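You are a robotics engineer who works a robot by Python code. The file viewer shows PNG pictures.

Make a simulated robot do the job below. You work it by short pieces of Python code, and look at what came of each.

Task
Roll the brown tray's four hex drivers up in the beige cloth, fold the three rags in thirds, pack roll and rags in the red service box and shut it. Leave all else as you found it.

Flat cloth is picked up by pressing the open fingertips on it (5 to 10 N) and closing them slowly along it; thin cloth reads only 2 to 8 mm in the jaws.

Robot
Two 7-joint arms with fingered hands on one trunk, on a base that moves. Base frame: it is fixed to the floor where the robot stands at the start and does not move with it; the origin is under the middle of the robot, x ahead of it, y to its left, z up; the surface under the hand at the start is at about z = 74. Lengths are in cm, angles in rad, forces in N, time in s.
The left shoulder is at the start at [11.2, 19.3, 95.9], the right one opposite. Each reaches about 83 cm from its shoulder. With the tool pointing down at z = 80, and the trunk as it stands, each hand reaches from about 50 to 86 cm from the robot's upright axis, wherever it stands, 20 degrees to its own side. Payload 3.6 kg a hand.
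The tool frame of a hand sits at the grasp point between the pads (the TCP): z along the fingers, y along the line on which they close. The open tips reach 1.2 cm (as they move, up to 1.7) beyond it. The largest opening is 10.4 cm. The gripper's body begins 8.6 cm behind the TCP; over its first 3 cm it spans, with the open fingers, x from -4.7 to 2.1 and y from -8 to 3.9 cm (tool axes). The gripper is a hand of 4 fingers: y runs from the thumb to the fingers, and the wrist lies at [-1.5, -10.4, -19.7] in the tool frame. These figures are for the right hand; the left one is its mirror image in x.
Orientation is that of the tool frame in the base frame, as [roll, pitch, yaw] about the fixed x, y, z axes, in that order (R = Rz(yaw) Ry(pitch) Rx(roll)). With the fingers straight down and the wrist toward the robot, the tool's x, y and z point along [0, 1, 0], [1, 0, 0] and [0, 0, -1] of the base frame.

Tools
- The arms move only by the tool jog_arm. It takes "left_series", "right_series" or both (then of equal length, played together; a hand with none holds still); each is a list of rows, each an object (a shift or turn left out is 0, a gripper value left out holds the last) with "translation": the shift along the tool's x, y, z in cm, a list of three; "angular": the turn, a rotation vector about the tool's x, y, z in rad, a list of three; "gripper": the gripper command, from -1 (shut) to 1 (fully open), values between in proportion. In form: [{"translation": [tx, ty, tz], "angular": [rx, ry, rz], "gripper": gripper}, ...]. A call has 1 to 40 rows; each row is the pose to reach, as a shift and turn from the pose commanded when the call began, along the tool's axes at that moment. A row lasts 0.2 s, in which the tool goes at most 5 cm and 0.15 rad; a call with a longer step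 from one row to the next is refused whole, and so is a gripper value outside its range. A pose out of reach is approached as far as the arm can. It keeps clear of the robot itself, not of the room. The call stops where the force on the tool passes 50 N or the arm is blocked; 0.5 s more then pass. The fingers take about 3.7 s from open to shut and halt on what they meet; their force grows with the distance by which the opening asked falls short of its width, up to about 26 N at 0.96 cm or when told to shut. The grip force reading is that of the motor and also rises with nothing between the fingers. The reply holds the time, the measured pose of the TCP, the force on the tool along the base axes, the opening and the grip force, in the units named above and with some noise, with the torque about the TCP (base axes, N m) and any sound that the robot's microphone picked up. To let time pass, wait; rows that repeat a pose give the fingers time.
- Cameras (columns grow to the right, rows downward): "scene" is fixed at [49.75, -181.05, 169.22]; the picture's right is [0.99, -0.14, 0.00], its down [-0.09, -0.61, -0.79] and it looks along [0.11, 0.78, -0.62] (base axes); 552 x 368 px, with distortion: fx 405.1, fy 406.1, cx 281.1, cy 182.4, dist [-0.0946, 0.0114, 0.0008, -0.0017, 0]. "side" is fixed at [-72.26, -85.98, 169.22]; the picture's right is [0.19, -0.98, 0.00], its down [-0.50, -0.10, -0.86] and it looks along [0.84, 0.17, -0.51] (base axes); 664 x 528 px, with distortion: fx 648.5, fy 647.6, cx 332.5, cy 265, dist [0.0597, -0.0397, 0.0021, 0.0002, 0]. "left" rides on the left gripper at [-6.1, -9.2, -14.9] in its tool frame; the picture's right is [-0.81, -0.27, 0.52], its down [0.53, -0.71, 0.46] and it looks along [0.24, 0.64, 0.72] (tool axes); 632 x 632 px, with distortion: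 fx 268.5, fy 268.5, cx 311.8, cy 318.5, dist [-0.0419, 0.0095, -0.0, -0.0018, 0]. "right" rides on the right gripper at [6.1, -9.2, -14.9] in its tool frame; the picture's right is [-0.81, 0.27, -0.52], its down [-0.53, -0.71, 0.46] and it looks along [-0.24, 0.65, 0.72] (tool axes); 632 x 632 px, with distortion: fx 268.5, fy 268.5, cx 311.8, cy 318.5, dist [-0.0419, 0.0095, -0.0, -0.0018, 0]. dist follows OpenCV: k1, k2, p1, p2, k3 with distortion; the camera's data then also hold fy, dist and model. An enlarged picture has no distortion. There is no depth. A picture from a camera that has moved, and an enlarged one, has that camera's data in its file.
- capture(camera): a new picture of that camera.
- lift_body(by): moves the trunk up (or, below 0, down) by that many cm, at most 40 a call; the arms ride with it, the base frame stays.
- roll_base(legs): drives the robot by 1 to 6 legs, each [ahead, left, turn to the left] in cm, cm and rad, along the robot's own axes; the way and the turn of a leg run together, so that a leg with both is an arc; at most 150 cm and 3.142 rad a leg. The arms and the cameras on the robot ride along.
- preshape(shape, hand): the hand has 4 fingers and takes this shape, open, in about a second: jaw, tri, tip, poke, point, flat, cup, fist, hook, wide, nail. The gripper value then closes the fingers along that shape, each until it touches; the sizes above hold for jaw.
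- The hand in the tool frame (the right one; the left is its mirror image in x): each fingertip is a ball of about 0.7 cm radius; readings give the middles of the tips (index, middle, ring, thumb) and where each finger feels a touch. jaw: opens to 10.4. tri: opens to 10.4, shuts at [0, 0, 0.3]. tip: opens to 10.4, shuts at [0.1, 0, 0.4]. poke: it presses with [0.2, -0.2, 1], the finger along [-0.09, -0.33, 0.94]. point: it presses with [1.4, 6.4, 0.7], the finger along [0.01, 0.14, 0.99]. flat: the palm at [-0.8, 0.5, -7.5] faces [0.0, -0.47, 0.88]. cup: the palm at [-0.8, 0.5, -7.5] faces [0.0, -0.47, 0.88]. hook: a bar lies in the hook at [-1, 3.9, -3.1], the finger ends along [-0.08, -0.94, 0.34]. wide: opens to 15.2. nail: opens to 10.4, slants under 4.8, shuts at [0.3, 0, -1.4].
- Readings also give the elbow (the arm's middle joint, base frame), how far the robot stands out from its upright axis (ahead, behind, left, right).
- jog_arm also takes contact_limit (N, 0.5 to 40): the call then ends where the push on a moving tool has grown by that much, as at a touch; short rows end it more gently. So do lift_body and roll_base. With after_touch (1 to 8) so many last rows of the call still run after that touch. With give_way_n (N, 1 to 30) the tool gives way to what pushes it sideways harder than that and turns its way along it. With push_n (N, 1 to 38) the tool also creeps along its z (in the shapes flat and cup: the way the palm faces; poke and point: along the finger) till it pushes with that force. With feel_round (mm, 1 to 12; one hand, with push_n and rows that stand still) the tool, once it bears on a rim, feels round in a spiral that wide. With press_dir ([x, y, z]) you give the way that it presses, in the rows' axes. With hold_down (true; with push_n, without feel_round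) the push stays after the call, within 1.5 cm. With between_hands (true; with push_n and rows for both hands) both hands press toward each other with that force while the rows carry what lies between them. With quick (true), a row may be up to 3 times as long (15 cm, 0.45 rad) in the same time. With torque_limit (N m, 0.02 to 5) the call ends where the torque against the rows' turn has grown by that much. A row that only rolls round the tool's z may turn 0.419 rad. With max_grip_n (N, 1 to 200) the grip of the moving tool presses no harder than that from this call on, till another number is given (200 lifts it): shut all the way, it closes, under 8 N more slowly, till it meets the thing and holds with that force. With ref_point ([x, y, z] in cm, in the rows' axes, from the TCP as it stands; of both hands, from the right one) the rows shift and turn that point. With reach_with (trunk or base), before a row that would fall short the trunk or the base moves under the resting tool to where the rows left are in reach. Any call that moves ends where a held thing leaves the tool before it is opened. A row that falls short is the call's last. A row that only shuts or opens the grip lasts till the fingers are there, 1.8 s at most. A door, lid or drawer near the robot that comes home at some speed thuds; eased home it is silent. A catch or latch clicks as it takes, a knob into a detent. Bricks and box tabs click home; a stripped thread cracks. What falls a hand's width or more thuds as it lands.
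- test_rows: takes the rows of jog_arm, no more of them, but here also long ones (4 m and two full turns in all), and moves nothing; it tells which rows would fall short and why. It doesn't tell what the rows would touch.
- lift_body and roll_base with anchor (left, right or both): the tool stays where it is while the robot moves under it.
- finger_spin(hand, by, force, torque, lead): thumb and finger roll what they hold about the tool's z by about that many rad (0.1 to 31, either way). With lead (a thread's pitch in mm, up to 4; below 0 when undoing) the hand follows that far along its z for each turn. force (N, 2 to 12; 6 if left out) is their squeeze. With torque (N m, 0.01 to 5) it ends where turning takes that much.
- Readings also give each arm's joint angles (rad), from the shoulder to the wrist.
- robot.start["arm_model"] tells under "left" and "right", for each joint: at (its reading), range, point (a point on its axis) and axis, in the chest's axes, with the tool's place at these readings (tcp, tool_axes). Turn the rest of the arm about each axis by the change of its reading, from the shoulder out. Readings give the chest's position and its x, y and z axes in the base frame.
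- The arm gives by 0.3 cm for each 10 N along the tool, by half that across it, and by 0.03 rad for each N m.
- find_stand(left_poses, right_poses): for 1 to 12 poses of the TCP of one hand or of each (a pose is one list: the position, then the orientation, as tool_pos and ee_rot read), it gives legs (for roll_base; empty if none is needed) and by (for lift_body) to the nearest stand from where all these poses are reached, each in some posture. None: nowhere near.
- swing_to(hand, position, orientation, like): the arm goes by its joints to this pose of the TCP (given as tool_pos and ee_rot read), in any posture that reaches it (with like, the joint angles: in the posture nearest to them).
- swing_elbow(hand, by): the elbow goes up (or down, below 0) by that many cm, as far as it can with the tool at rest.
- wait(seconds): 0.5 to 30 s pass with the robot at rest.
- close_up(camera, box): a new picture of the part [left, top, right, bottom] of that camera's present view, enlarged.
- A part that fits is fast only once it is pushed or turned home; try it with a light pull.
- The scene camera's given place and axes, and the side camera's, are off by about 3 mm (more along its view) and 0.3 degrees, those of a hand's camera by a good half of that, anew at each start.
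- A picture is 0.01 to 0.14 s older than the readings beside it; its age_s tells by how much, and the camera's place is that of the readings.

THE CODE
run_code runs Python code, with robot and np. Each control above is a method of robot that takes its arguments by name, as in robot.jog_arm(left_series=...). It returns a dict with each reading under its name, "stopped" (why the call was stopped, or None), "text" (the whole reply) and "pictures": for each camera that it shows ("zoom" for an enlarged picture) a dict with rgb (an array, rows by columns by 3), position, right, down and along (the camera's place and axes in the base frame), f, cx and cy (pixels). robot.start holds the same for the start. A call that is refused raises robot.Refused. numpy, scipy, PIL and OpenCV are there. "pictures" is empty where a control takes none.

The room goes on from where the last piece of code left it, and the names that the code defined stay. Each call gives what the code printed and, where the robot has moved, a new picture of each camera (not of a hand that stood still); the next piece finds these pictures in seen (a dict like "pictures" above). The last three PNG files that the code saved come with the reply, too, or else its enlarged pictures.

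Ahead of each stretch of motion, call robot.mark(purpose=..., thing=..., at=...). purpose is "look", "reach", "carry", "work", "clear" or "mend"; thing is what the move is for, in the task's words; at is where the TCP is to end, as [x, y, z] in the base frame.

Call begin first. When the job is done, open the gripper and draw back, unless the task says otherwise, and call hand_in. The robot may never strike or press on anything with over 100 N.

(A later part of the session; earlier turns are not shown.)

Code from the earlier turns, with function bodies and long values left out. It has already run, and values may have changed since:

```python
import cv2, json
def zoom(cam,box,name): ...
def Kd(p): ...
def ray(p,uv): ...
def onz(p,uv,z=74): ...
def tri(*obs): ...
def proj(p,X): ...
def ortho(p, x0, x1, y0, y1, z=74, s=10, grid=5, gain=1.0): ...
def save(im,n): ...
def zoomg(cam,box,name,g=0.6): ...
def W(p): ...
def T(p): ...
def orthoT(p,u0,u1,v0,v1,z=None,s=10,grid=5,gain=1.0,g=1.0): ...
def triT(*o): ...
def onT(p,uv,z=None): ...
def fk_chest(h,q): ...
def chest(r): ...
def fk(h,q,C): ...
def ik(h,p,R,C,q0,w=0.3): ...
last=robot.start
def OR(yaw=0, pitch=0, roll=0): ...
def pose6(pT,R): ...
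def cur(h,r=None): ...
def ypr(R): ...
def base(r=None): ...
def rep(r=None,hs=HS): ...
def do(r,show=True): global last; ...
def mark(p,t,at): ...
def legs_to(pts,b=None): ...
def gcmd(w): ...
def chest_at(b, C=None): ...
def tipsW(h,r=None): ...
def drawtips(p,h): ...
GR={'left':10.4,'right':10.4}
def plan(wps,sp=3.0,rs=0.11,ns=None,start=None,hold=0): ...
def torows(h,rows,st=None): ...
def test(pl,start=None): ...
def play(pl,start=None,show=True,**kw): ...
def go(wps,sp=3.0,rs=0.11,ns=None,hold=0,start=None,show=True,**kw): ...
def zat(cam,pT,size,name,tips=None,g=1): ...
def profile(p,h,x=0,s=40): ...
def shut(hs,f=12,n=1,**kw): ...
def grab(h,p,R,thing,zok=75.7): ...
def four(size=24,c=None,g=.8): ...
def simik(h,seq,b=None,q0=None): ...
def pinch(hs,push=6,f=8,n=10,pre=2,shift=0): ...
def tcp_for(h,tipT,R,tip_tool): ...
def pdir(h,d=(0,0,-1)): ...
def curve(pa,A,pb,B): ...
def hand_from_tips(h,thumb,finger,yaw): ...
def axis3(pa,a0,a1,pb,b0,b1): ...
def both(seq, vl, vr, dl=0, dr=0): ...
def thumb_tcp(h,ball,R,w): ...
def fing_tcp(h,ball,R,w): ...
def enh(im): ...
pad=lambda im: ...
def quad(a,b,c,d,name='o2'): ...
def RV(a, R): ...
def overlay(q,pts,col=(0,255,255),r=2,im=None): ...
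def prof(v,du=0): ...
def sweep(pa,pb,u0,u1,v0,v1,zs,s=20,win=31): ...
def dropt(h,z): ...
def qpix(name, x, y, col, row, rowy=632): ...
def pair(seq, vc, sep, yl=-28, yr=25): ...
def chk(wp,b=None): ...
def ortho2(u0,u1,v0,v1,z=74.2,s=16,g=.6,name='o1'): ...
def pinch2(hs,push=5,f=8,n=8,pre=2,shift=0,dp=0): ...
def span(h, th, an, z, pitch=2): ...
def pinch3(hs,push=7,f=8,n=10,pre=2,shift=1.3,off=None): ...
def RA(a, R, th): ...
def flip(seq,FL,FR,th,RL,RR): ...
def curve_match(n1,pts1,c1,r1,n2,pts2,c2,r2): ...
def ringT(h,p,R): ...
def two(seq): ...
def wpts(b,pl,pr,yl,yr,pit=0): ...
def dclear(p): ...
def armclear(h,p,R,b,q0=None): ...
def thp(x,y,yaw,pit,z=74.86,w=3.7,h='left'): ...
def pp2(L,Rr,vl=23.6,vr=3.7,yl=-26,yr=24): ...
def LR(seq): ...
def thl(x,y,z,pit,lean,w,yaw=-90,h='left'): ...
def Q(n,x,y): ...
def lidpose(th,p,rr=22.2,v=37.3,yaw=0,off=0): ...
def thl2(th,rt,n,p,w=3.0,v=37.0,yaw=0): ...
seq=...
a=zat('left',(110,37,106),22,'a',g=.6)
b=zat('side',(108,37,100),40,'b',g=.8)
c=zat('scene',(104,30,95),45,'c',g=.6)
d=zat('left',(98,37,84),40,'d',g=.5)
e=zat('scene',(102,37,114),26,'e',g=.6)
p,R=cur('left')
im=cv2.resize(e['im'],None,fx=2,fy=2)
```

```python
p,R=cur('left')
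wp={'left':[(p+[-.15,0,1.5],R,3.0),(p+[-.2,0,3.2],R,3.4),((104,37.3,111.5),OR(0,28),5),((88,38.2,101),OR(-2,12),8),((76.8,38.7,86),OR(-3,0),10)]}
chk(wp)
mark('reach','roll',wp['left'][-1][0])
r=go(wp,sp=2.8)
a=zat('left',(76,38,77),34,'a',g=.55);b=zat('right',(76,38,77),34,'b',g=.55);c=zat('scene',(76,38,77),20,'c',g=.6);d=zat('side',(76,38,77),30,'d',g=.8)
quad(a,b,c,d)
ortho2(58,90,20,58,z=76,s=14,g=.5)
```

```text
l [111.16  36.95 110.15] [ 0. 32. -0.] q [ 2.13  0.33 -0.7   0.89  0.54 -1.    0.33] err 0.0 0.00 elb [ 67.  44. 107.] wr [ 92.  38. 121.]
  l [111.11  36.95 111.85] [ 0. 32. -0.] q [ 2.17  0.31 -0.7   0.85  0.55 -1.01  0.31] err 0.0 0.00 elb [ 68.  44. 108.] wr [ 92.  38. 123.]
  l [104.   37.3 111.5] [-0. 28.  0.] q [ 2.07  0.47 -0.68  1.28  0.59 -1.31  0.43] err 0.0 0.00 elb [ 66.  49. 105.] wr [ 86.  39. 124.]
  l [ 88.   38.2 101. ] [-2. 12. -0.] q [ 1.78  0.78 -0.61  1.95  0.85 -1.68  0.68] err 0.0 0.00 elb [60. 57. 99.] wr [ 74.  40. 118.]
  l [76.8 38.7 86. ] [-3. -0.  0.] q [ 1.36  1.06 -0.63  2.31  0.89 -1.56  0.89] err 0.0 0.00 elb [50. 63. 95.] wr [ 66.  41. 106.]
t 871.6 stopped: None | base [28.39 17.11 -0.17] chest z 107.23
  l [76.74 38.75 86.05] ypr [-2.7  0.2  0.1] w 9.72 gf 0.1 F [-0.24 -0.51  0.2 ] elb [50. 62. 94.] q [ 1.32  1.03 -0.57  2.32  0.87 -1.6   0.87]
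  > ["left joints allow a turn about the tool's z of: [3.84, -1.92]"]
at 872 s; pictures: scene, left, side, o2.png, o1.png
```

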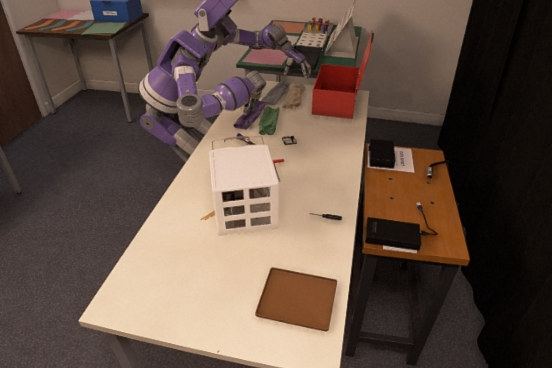

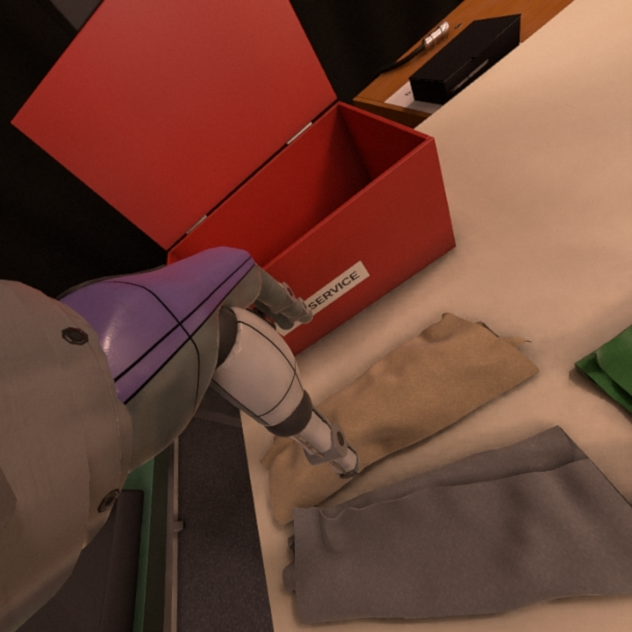

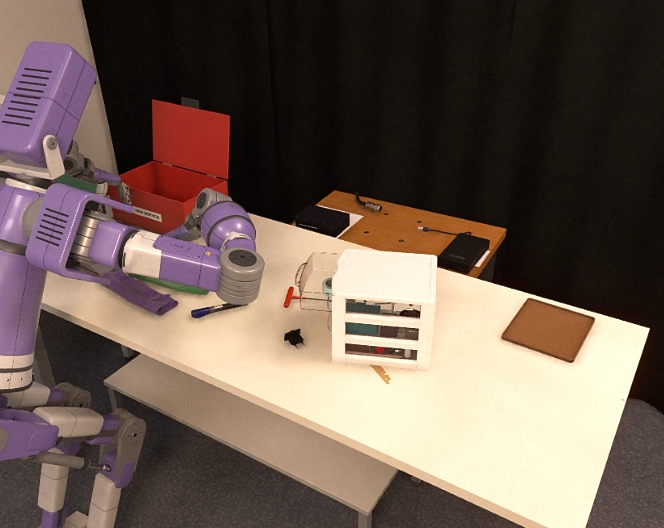

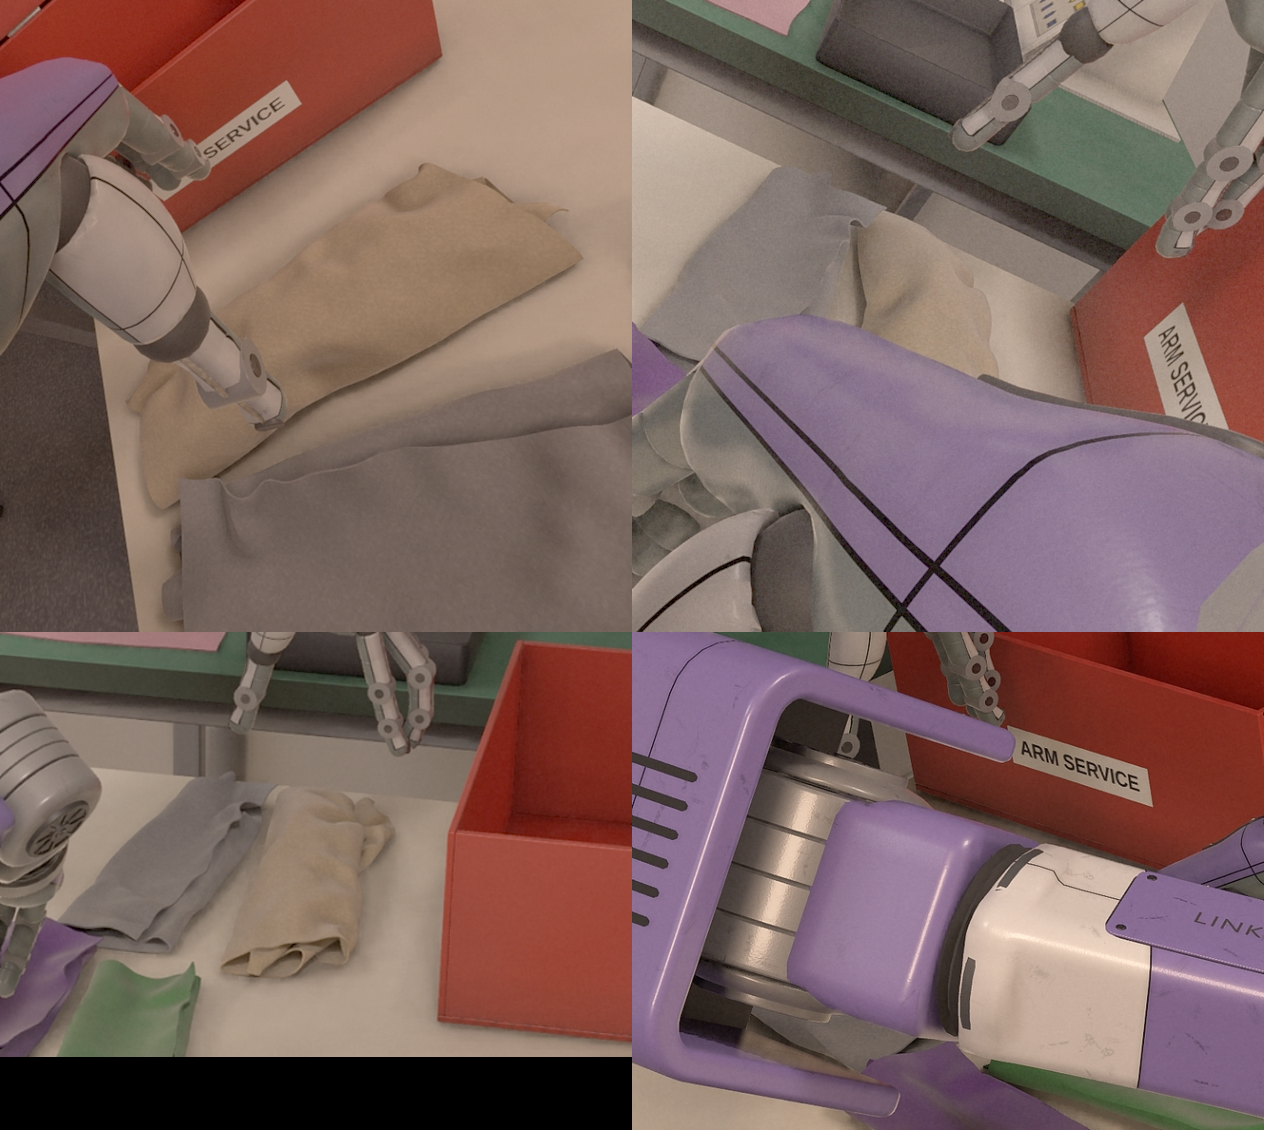

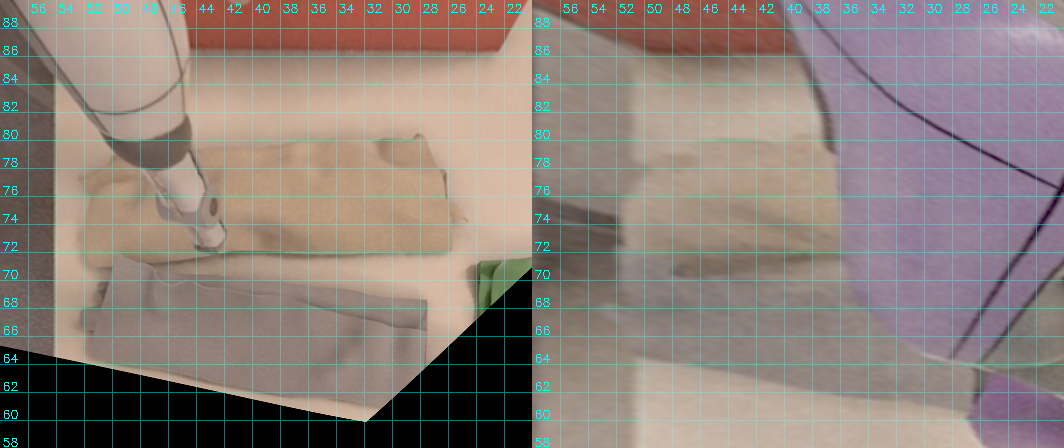

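```python
R=OR(0)
mark('reach','roll',[76.3,38.6,75.45])
r=go({'left':[((76.4,38.6,80),R,9.2),((76.3,38.6,75.45),R,9.0)]},sp=1.8)
a=zat('left',(75,38,76),18,'a',g=.55);c=zat('scene',(76,38,77),18,'c',g=.6)
save(a['im'],'s1');save(c['im'],'s2');print(T(tipsW('left')))
```

```text
t 873.6 stopped: None | base [28.39 17.11 -0.17] chest z 107.23
  l [76.26 38.63 75.41] ypr [-0.3 -0.4  0. ] w 9.06 gf 0.0 F [-0.14 -0.48  0.1 ] elb [47. 62. 91.] q [ 1.06  1.01 -0.67  2.26  0.58 -1.38  0.94]
  > ["left joints allow a turn about the tool's z of: [3.84, -0.698]"]
[[81.46 37.99 74.97]
 [81.43 39.65 74.93]
 [81.53 41.31 75.29]
 [71.18 38.72 75.06]]
at 874 s; pictures: scene, left, side, s1.png, s2.png
```

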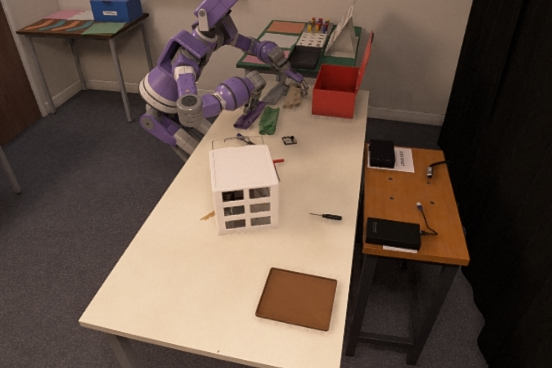

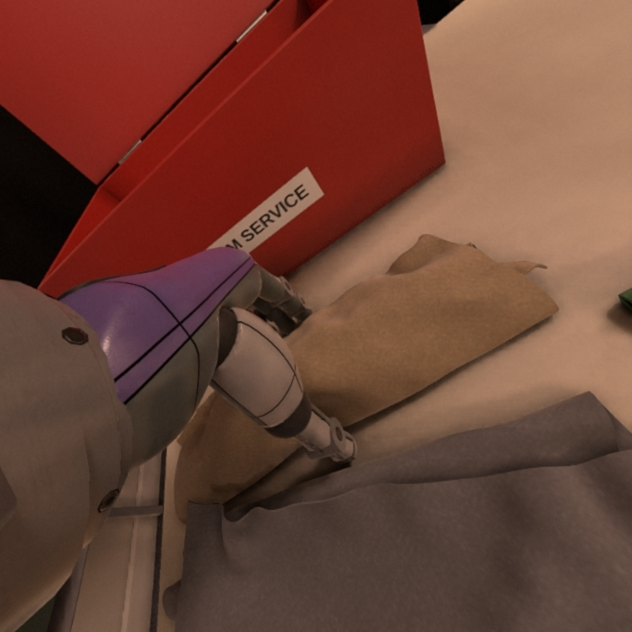

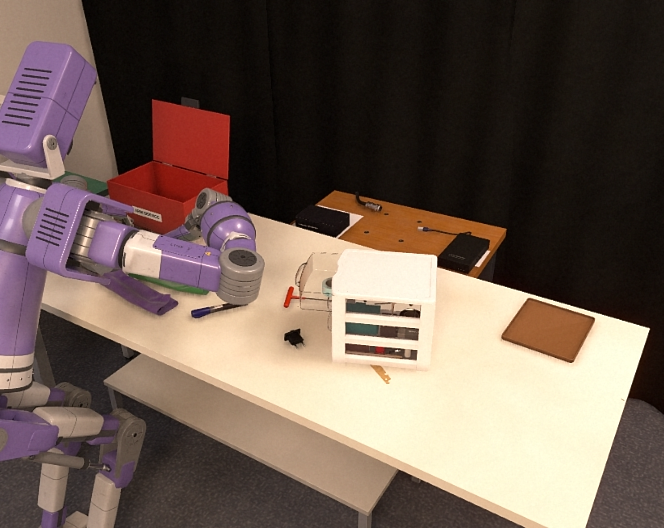

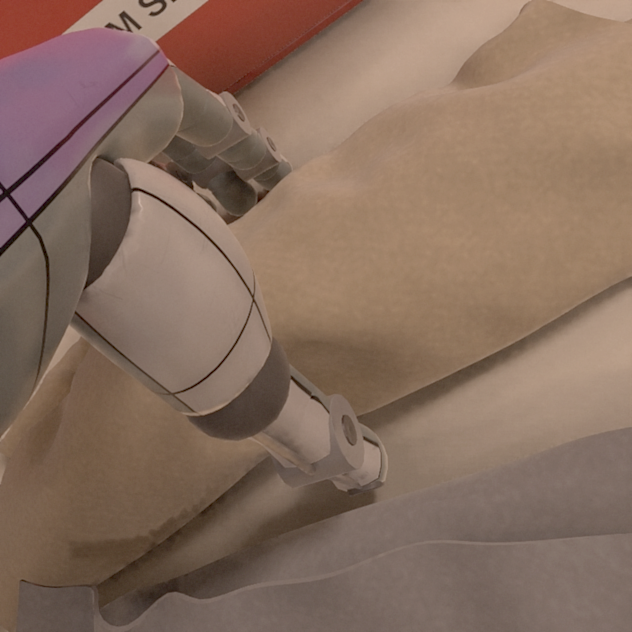

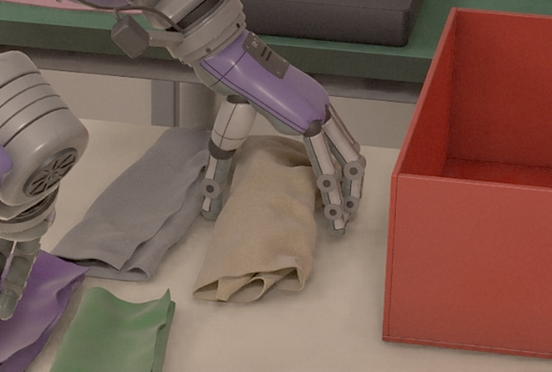

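```python
mark('carry','roll',[76.3,38.6,80])
r=shut('left',4,2)
r=go({'left':[((76.3,38.6,76.2),R,0),((76.3,38.6,80),R,0)]},ns=[3,5],max_grip_n=5)
a=zat('left',(76,36,80),30,'a',g=.55);c=zat('scene',(76,38,78),18,'c',g=.6);b=zat('right',(76,30,79),20,'b',g=.55);d=zat('left',(76,48,79),14,'d',g=.55)
quad(a,b,c,d);print(T(tipsW('left')),last['left_ft_torque'] if 'left_ft_torque' in last else [k for k in last if 'left' in k])
```

```text
t 877.0 stopped: None | base [28.39 17.11 -0.17] chest z 107.23
  l [76.28 38.63 75.47] ypr [-0.3 -0.4  0. ] w 5.04 gf 3.9 F [ 0.43 -0.59  1.  ] elb [47. 62. 91.] q [ 1.06  1.01 -0.67  2.26  0.58 -1.39  0.93]
  > ['left_mean force: [-0.09, -0.48, 0.57]', 'left_touch: [-, -, -, [0.01, -4.16, 0.37]]', 'right_mean force: [-0.53, -0.79, 0.66]', "left joints allow a turn about the tool's z of: [3.84, -0.698]"]
t 879.1 stopped: None | base [28.39 17.11 -0.17] chest z 107.26
  l [76.29 38.6  80.02] ypr [0.2 0.1 0.1] w 2.78 gf 4.8 F [-0.46 -0.49 -1.2 ] elb [48. 62. 92.] q [ 1.16  1.03 -0.64  2.32  0.68 -1.49  0.94]
  > ["left joints allow a turn about the tool's z of: [4.014, -1.745]"]
[[77.6  38.05 79.53]
 [77.57 39.71 79.43]
 [77.68 41.29 80.07]
 [72.29 38.52 79.74]] ['left_tool_pos', 'left_ee_rot', 'left_ft_force', 'left_wrist_torque', 'left_gripper_width', 'left_finger_force', 'left_shape', 'left_fingertips', 'left_joint angles', 'left_elbow', 'trunk travel left (down, up)', "left joints allow a turn about the tool's z of", 'left_touch', 'stopped in row 7 (left hand)', 'stopped in row 6 (left hand)', 'stopped in row 4 (left hand)', 'left_mean force', 'stopped in row 5 (left hand)', 'stopped in row 9 (left hand)', 'left_still pressing with', 'stopped in row 10 (left hand)', 'stopped in row 3 (left hand)']
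at 880 s; pictures: scene, left, side, o2.png
```

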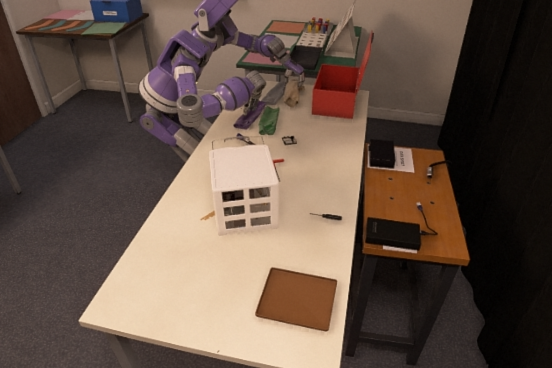

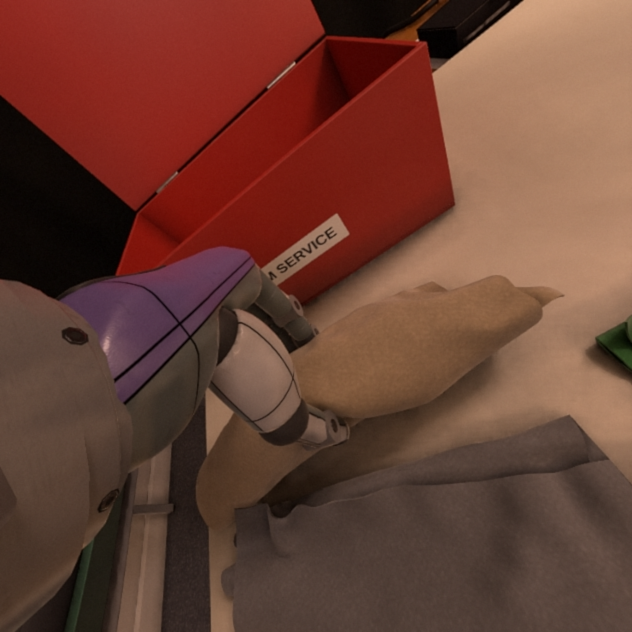

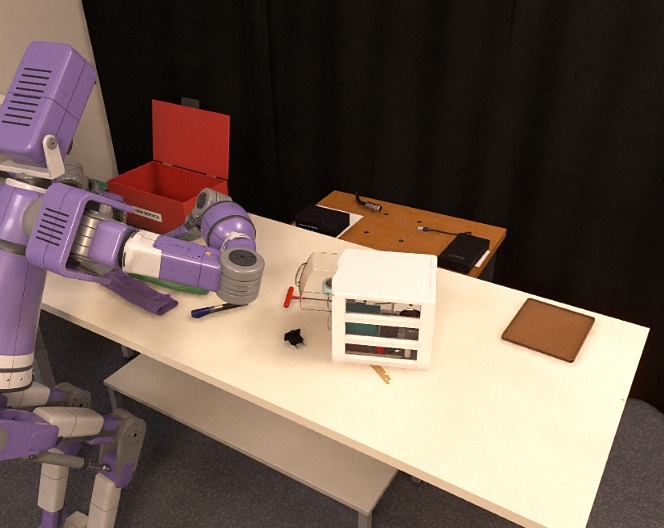

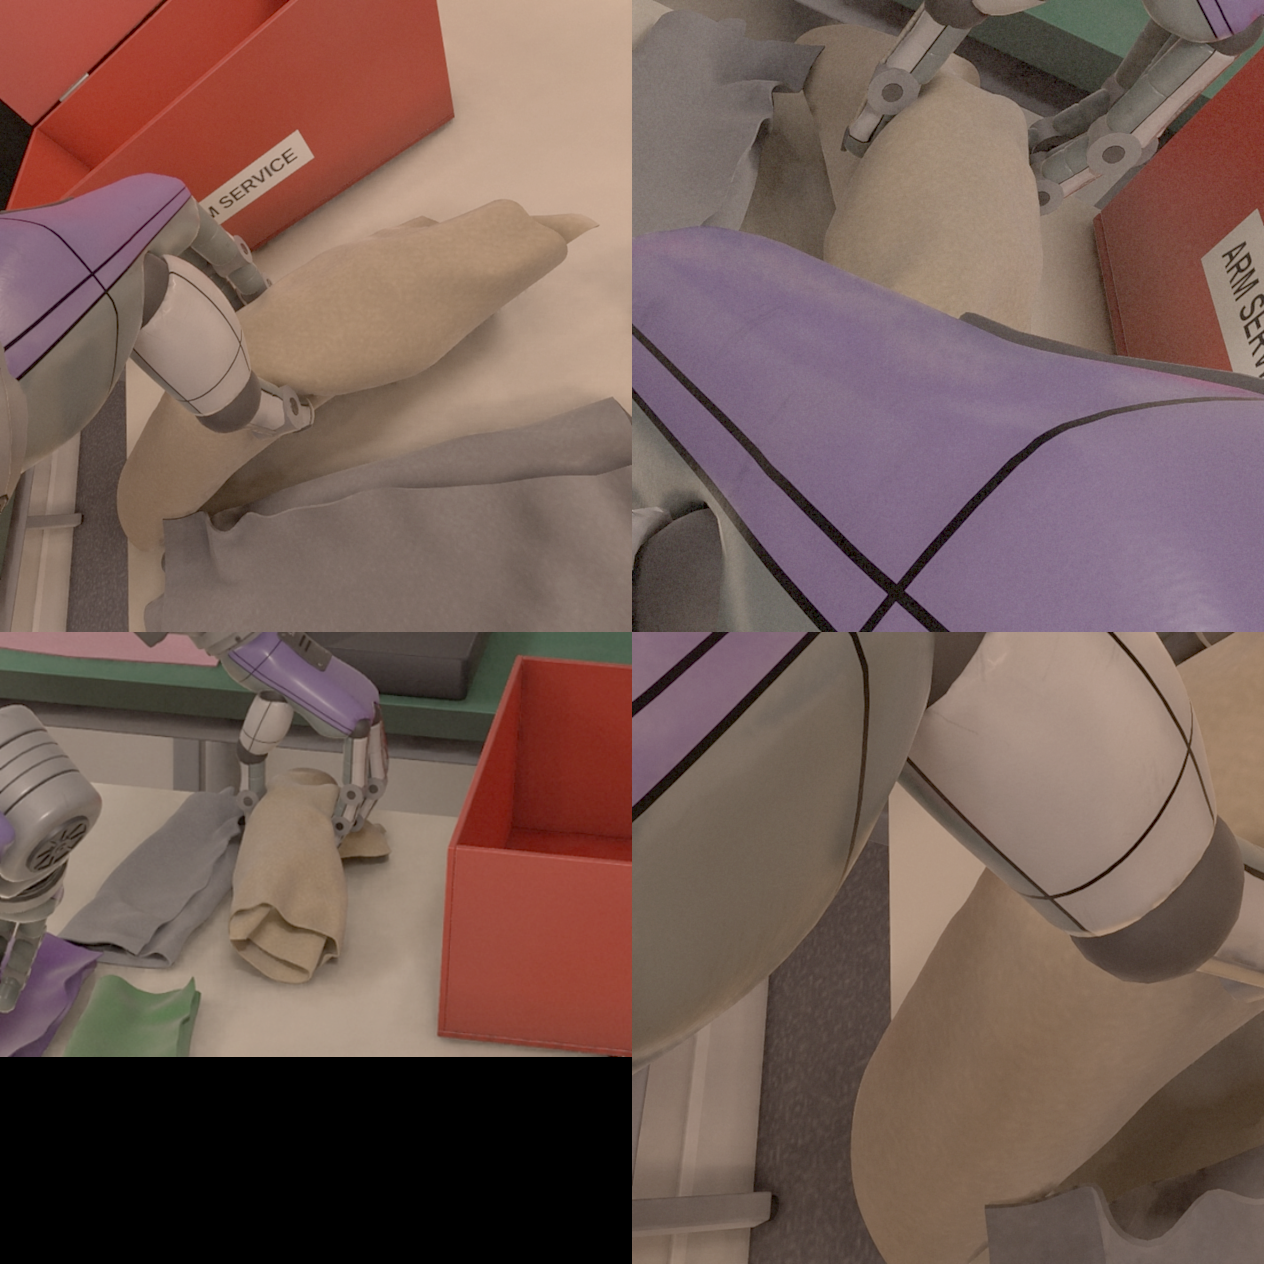

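```python
print(last['left_wrist_torque'],T(np.array(last['left_wrist_torque'])))
for c_ in [(300,982),(242,968),(232,930),(275,905),(335,925)]:
    print(c_,[ (triT(Q('a',*a_),Q('c',*c_))[0].round(1).tolist(),round(float(triT(Q('a',*a_),Q('c',*c_))[1][0]),2)) for a_ in [(598,225),(566,252),(510,200)]])
c=zat('scene',(76,30,78),10,'c',g=.5);d=zat('scene',(78,48,78),12,'d',g=.5);save(np.hstack([c['im'],d['im']]),'s1')
a=zat('left',(76,27,77),12,'a',g=.5);b=zat('right',(76,50,77),16,'b',g=.5);save(np.hstack([a['im'],b['im']]),'s2')
```

```text
[0.03, -0.09, 0.04] [ 0.06 -0.07  0.04]
(300, 982) [([76.3, 22.8, 75.6], 1.35), ([76.1, 24.3, 74.8], 1.28), ([77.8, 24.1, 75.7], 0.52)]
(242, 968) [([74.0, 23.1, 76.7], 0.38), ([73.8, 24.5, 76.0], 0.46), ([75.4, 24.3, 77.0], 2.1)]
(232, 930) [([73.2, 24.1, 78.8], 0.41), ([73.0, 25.4, 78.2], 0.48), ([74.3, 25.3, 79.1], 1.92)]
(275, 905) [([74.3, 25.0, 79.9], 1.15), ([74.1, 26.2, 79.3], 1.09), ([75.5, 26.0, 80.0], 0.31)]
(335, 925) [([76.7, 24.5, 78.5], 2.9), ([76.5, 25.8, 77.8], 2.85), ([78.2, 25.6, 78.4], 1.25)]
at 880 s; pictures: s1.png, s2.png
```

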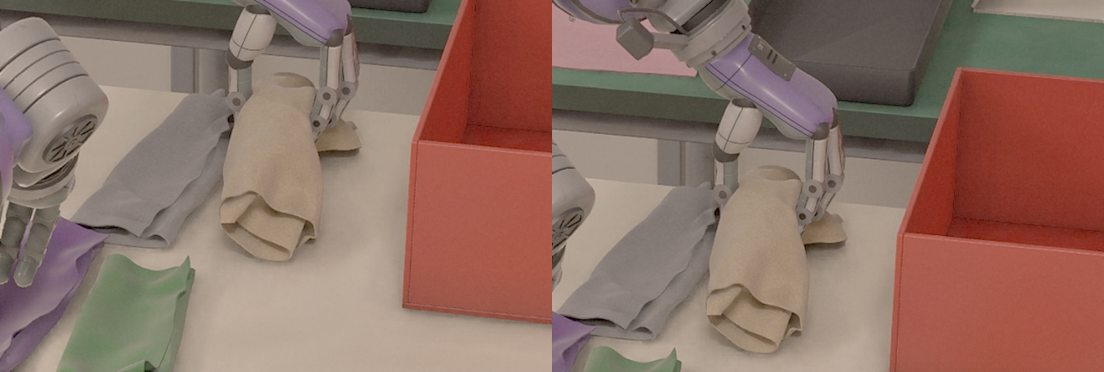

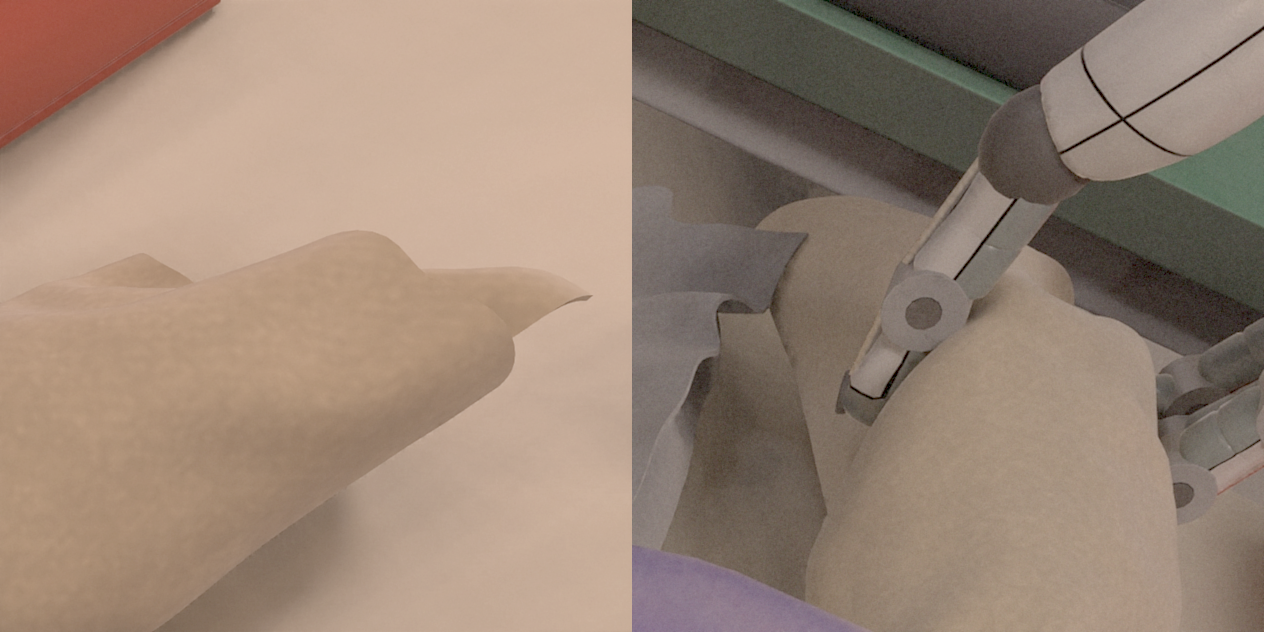

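```python
mark('carry','roll',[84,38,97])
r=go({'left':[((76.6,38.5,86),R,0),((78,38.2,93),R,0),((81.5,38,97),RV(2,R),0)]},sp=1.7)
a=zat('left',(81,32,94),30,'a',g=.55);c=zat('scene',(81,38,94),22,'c',g=.6);b=zat('right',(81,38,94),32,'b',g=.55);d=zat('side',(81,38,94),34,'d',g=.8)
quad(a,b,c,d);print(T(tipsW('left')),T(np.array(last['left_wrist_torque'])))
```

```text
t 883.3 stopped: None | base [28.39 17.11 -0.17] chest z 107.15
  l [81.58 37.96 96.95] ypr [-0.2 -1.9 -0.2] w 2.56 gf 5.6 F [-0.36 -0.46 -1.6 ] elb [ 58.  59. 101.] q [ 1.85  0.9  -0.77  2.04  1.09 -1.78  0.86]
  > ["left joints allow a turn about the tool's z of: [2.967, -2.618]"]
[[82.83 37.34 96.36]
 [82.64 39.12 96.3 ]
 [82.83 40.69 96.91]
 [77.57 37.9  96.81]] [ 0.05 -0.09  0.04]
at 884 s; pictures: scene, left, side, o2.png
```

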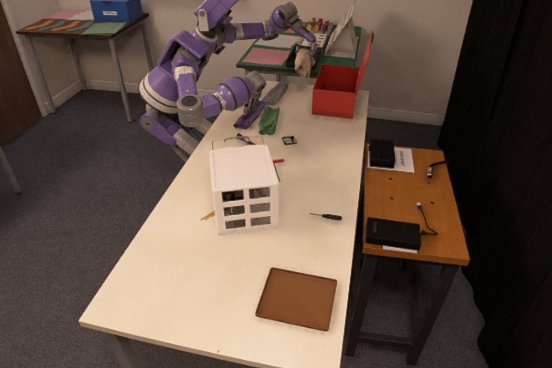

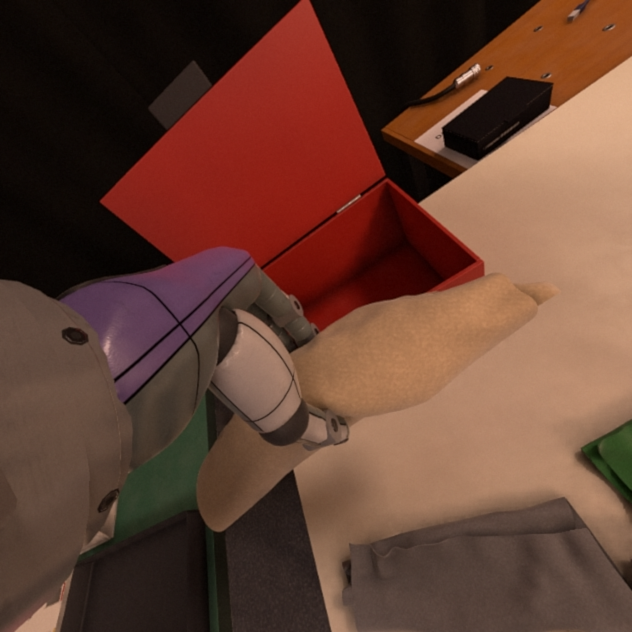

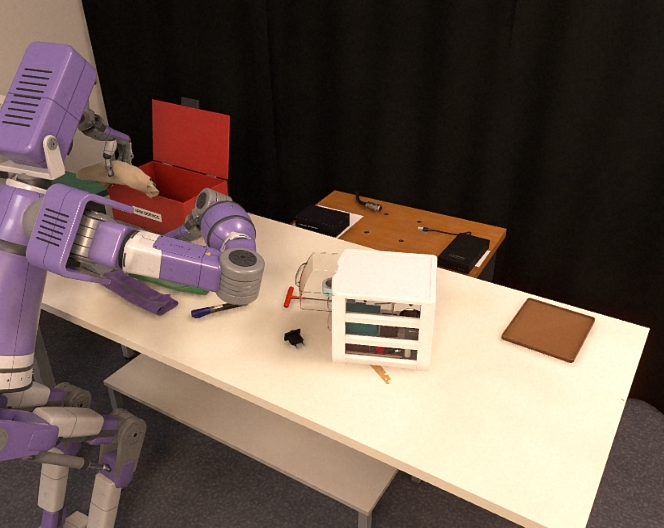

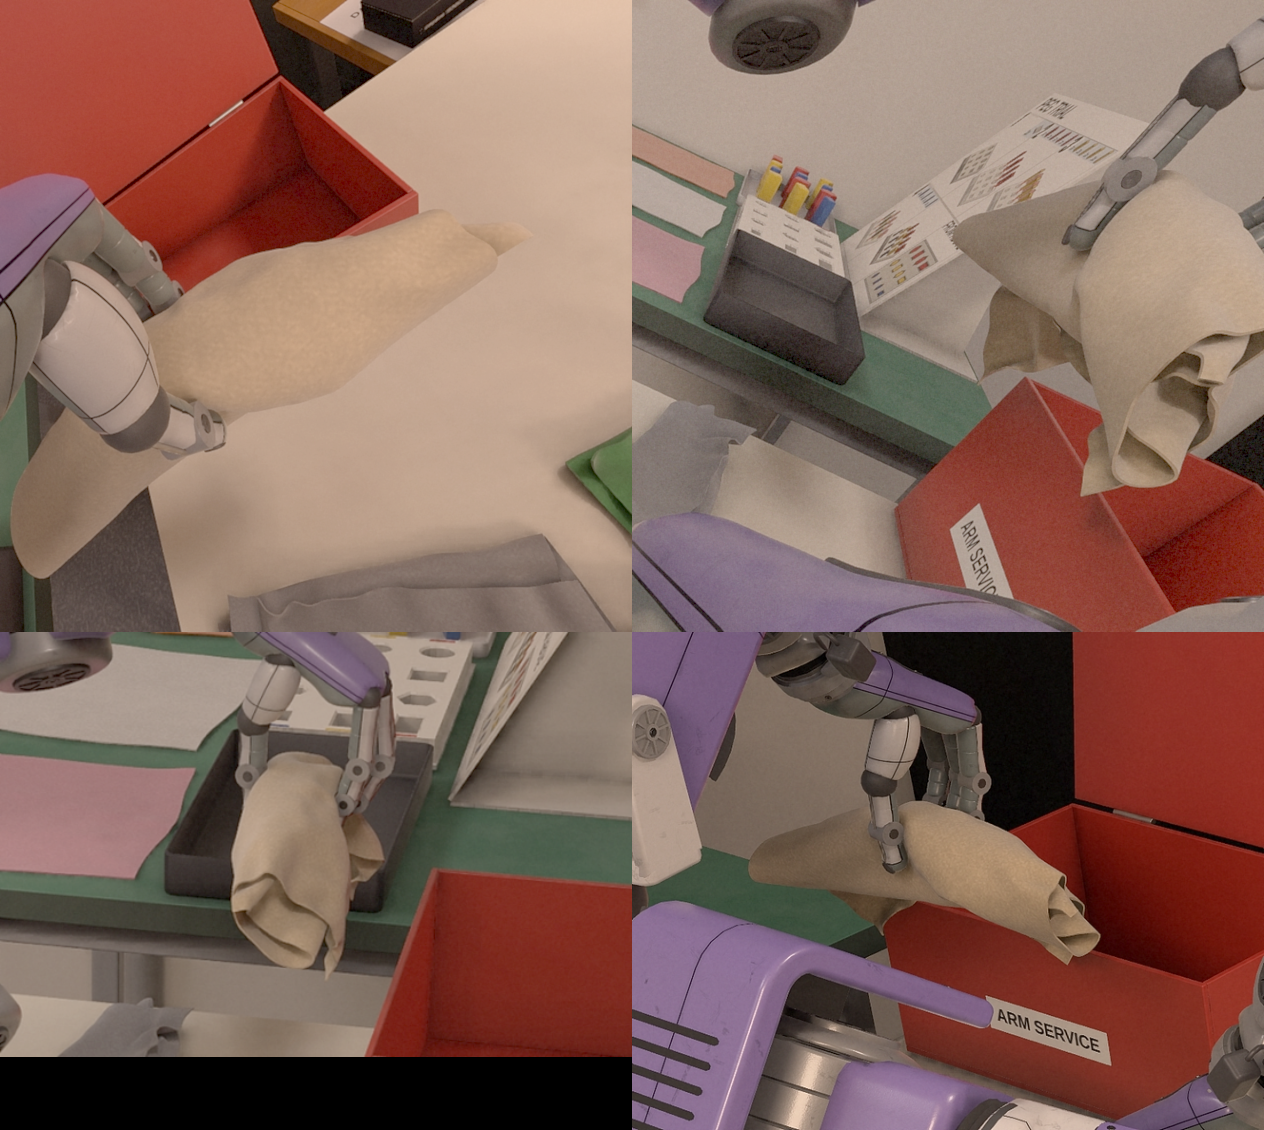

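```python
print('right tail',triT(Q('b',1080,496),Q('c',328,978),Q('d',1068,965)))
print('right end',triT(Q('b',1172,482),Q('c',305,967),Q('d',1098,945)),triT(Q('a',531,234),Q('b',1120,480),Q('c',245,950)))
print('left end',triT(Q('a',45,577),Q('b',955,236),Q('d',750,875)))
print('left tail',triT(Q('b',980,380),Q('d',882,932)))
print('rim FR',triT(Q('a',417,193),Q('d',1207,984)))
p,uv=Q('a',279,79);print('rim BR',onT(p,uv,87.6));p,uv=Q('a',417,193);print('rim FR',onT(p,uv,87.6))
p,uv=Q('b',1028,379);print('rim FL',onT(p,uv,87.6))
p,uv=Q('a',305,165);print('floor BR',onT(p,uv,74.3))
wp={'left':[((89,37.6,97.5),RV(6,R),0),((96.5,37.3,95),RV(10,R),0),((96.5,37.3,85),RV(10,R),0),((97.5,37.3,80),RV(10,R),0),((100.3,37.3,77),RV(10,R),0)]}
chk(wp)
```

```text
right tail (array([83.48, 29.92, 88.74]), array([0.41, 0.2 , 0.42]))
right end (array([82.59, 25.37, 91.7 ]), array([0.62, 0.5 , 0.64])) (array([79.41, 22.18, 92.72]), array([0.32, 0.67, 0.62]))
left end (array([75.81, 51.57, 93.33]), array([0.28, 0.44, 0.36]))
left tail (array([83.65, 49.23, 86.94]), array([0.18, 0.18]))
rim FR (array([87.55, 21.76, 87.78]), array([0.04, 0.04]))
rim BR [107.03  21.91  87.6 ]
rim FR [87.61 21.71 87.6 ]
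rim FL [88.18 52.98 87.6 ]
floor BR [107.64  22.28  74.3 ]
  l [89.  37.6 97.5] [ 0. -6.  0.] q [ 1.97  0.71 -0.86  1.64  1.04 -1.75  0.68] err 0.0 0.00 elb [ 62.  55. 103.] wr [ 81.  39. 118.]
  l [96.5 37.3 95. ] [ -0. -10.  -0.] q [ 2.05  0.51 -0.93  1.16  0.98 -1.62  0.46] err 0.0 0.00 elb [ 66.  49. 104.] wr [ 90.  39. 116.]
  l [96.5 37.3 85. ] [ -0. -10.  -0.] q [ 1.86  0.55 -0.96  1.23  0.92 -1.46  0.51] err 0.0 0.00 elb [64. 51. 99.] wr [ 90.  39. 106.]
  l [97.5 37.3 80. ] [ -0. -10.  -0.] q [ 1.8   0.52 -0.99  1.14  0.89 -1.34  0.48] err 0.0 0.00 elb [64. 50. 97.] wr [ 91.  39. 101.]
  l [100.3  37.3  77. ] [ -0. -10.  -0.] q [ 1.82  0.41 -1.    0.88  0.88 -1.22  0.37] err 0.0 0.00 elb [66. 46. 97.] wr [93. 39. 98.]
at 884 s; pictures: none, as the robot has not moved
```

```python
R=OR(-5)
wp={'left':[((88.5,37.8,98.8),RV(4,OR(-3)),0),((95,37.8,96.5),RV(5,R),0),((95.3,37.8,90),RV(5,R),0),((95.6,37.8,85.3),RV(5,R),0),((98.3,37.8,81.3),RV(5,R),0),((100.2,37.8,78.6),RV(4,R),0),((100.8,37.8,77.0),RV(4,R),0)]}
chk(wp)
mark('carry','roll',wp['left'][-1][0])
r=go(wp,sp=1.6)
a=zat('left',(99,30,77),24,'a',g=.45);c=zat('scene',(98,40,80),26,'c',g=.5);d=zat('left',(98,46,77),20,'d',g=.45);b=zat('side',(98,38,84),34,'b',g=.7)
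quad(a,d,c,b);print(T(tipsW('left')))
```

```text
l [88.5 37.8 98.8] [-3. -4. -0.] q [ 1.97  0.74 -0.83  1.68  1.06 -1.74  0.64] err 0.0 0.00 elb [ 62.  56. 103.] wr [ 80.  40. 119.]
  l [95.  37.8 96.5] [-5. -5. -0.] q [ 2.01  0.61 -0.88  1.35  1.01 -1.6   0.44] err 0.0 0.00 elb [ 64.  52. 103.] wr [ 86.  40. 117.]
  l [95.3 37.8 90. ] [-5. -5. -0.] q [ 1.88  0.64 -0.91  1.39  0.96 -1.48  0.47] err 0.0 0.00 elb [ 63.  53. 100.] wr [ 87.  40. 111.]
  l [95.6 37.8 85.3] [-5. -5. -0.] q [ 1.8   0.64 -0.93  1.38  0.93 -1.39  0.47] err 0.0 0.00 elb [62. 53. 98.] wr [ 87.  40. 106.]
  l [98.3 37.8 81.3] [-5. -5. -0.] q [ 1.78  0.56 -0.95  1.2   0.9  -1.27  0.4 ] err 0.0 0.00 elb [63. 51. 97.] wr [ 90.  40. 102.]
  l [100.2  37.8  78.6] [-5. -4. -0.] q [ 1.77  0.51 -0.96  1.07  0.88 -1.17  0.35] err 0.0 0.00 elb [64. 49. 96.] wr [91. 40. 99.]
  l [100.8  37.8  77. ] [-5. -4. -0.] q [ 1.76  0.48 -0.97  1.    0.88 -1.13  0.32] err 0.0 0.00 elb [64. 48. 96.] wr [92. 40. 97.]
t 889.0 stopped: None | base [28.39 17.11 -0.06] chest z 107.33
  l [100.77  37.79  77.5 ] ypr [-5.3 -4.3 -0.2] w 0.85 gf 4.6 F [-0.23  0.34  8.7 ] elb [64. 48. 96.] q [ 1.75  0.46 -0.93  0.99  0.85 -1.15  0.29]
  > ['left_touch: [-, -, -, [0.16, -2.72, 1.0]]', "left joints allow a turn about the tool's z of: [0.698, -1.222]"]
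[[100.86  37.    77.07]
 [101.14  38.93  76.99]
 [102.25  40.4   77.41]
 [ 97.78  38.18  77.45]]
at 890 s; pictures: scene, left, side, o2.png
```

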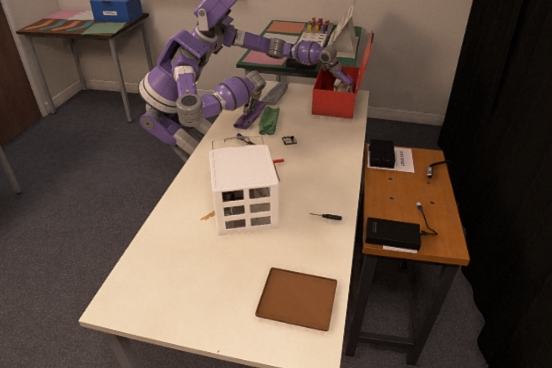

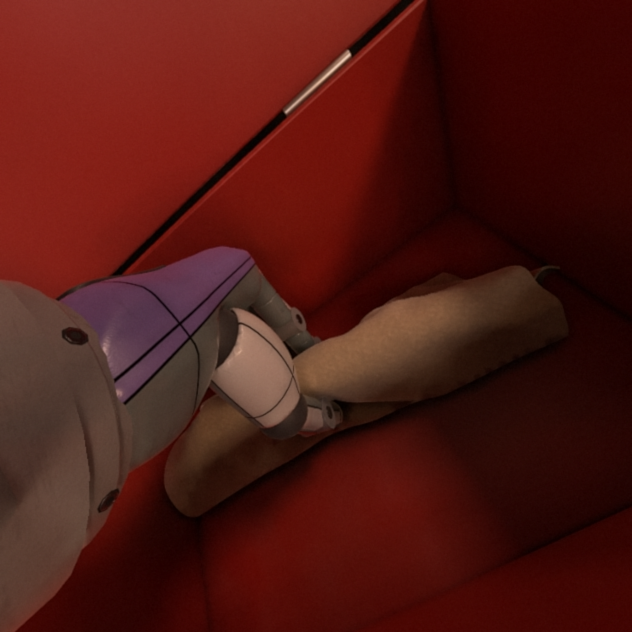

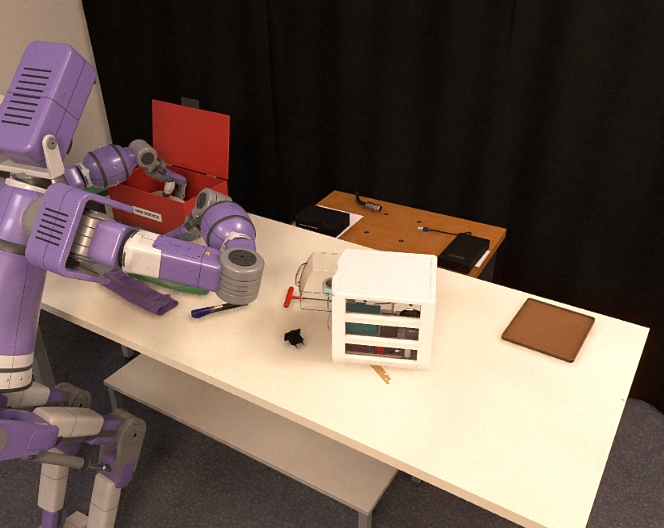

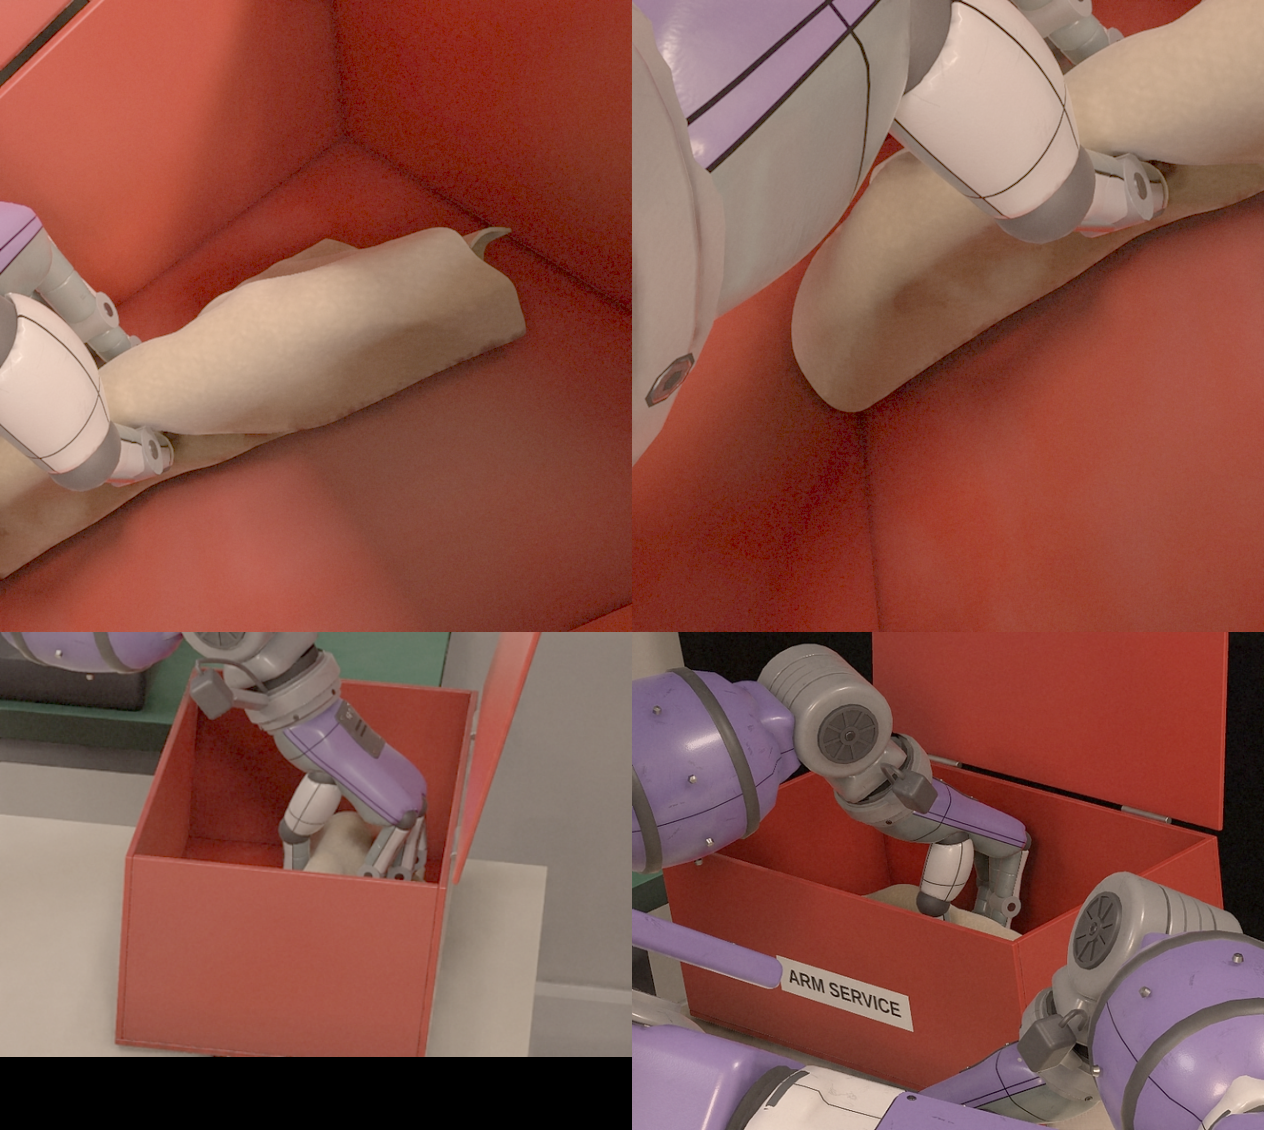

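```python
R4=RV(4,R)
mark('clear','roll',[97,37.5,92])
GR['left']=0.85
r=go({'left':[((100.6,37.8,77.9),R4,1.6),((100.0,37.8,77.9),R4,4.5),((99.6,37.8,78.0),R4,7.0)]},ns=[3,7,6])
a=zat('left',(99,30,77),24,'a',g=.45);d=zat('left',(98,46,77),20,'d',g=.45)
r=go({'left':[((99.4,37.8,81),R4,7.0),((98.5,37.8,88),R4,6.5),((95,38,94),RV(6,R),6)]},sp=2.0)
b=zat('left',(99,30,77),24,'b',g=.45);c=zat('left',(98,44,77),24,'c',g=.45)
quad(a,d,b,c)
pl_=robot.capture(camera='left')['pictures']['left']
save(orthoT(pl_,84,110,18,56,75.5,20,2,g=.45),'o1')
```

```text
t 894.7 stopped: None | base [28.39 17.11 -0.17] chest z 107.27
  l [99.5  37.84 77.49] ypr [-4.8 -4.1 -0.2] w 7.12 gf 0.1 F [-0.54  0.01 -0.1 ] elb [63. 50. 96.] q [ 1.73  0.52 -0.96  1.1   0.86 -1.16  0.37]
  > ["left joints allow a turn about the tool's z of: [0.698, -1.222]"]
t 897.7 stopped: None | base [28.39 17.11 -0.17] chest z 107.27
  l [94.93 38.14 94.01] ypr [-4.8 -5.7 -0.8] w 6.14 gf 0.1 F [ 0.23 -0.34  0.  ] elb [ 64.  53. 102.] q [ 1.95  0.62 -0.88  1.36  0.99 -1.57  0.45]
  > ["left joints allow a turn about the tool's z of: [1.222, -1.745]"]
at 898 s; pictures: scene, left, side, o2.png, o1.png
```

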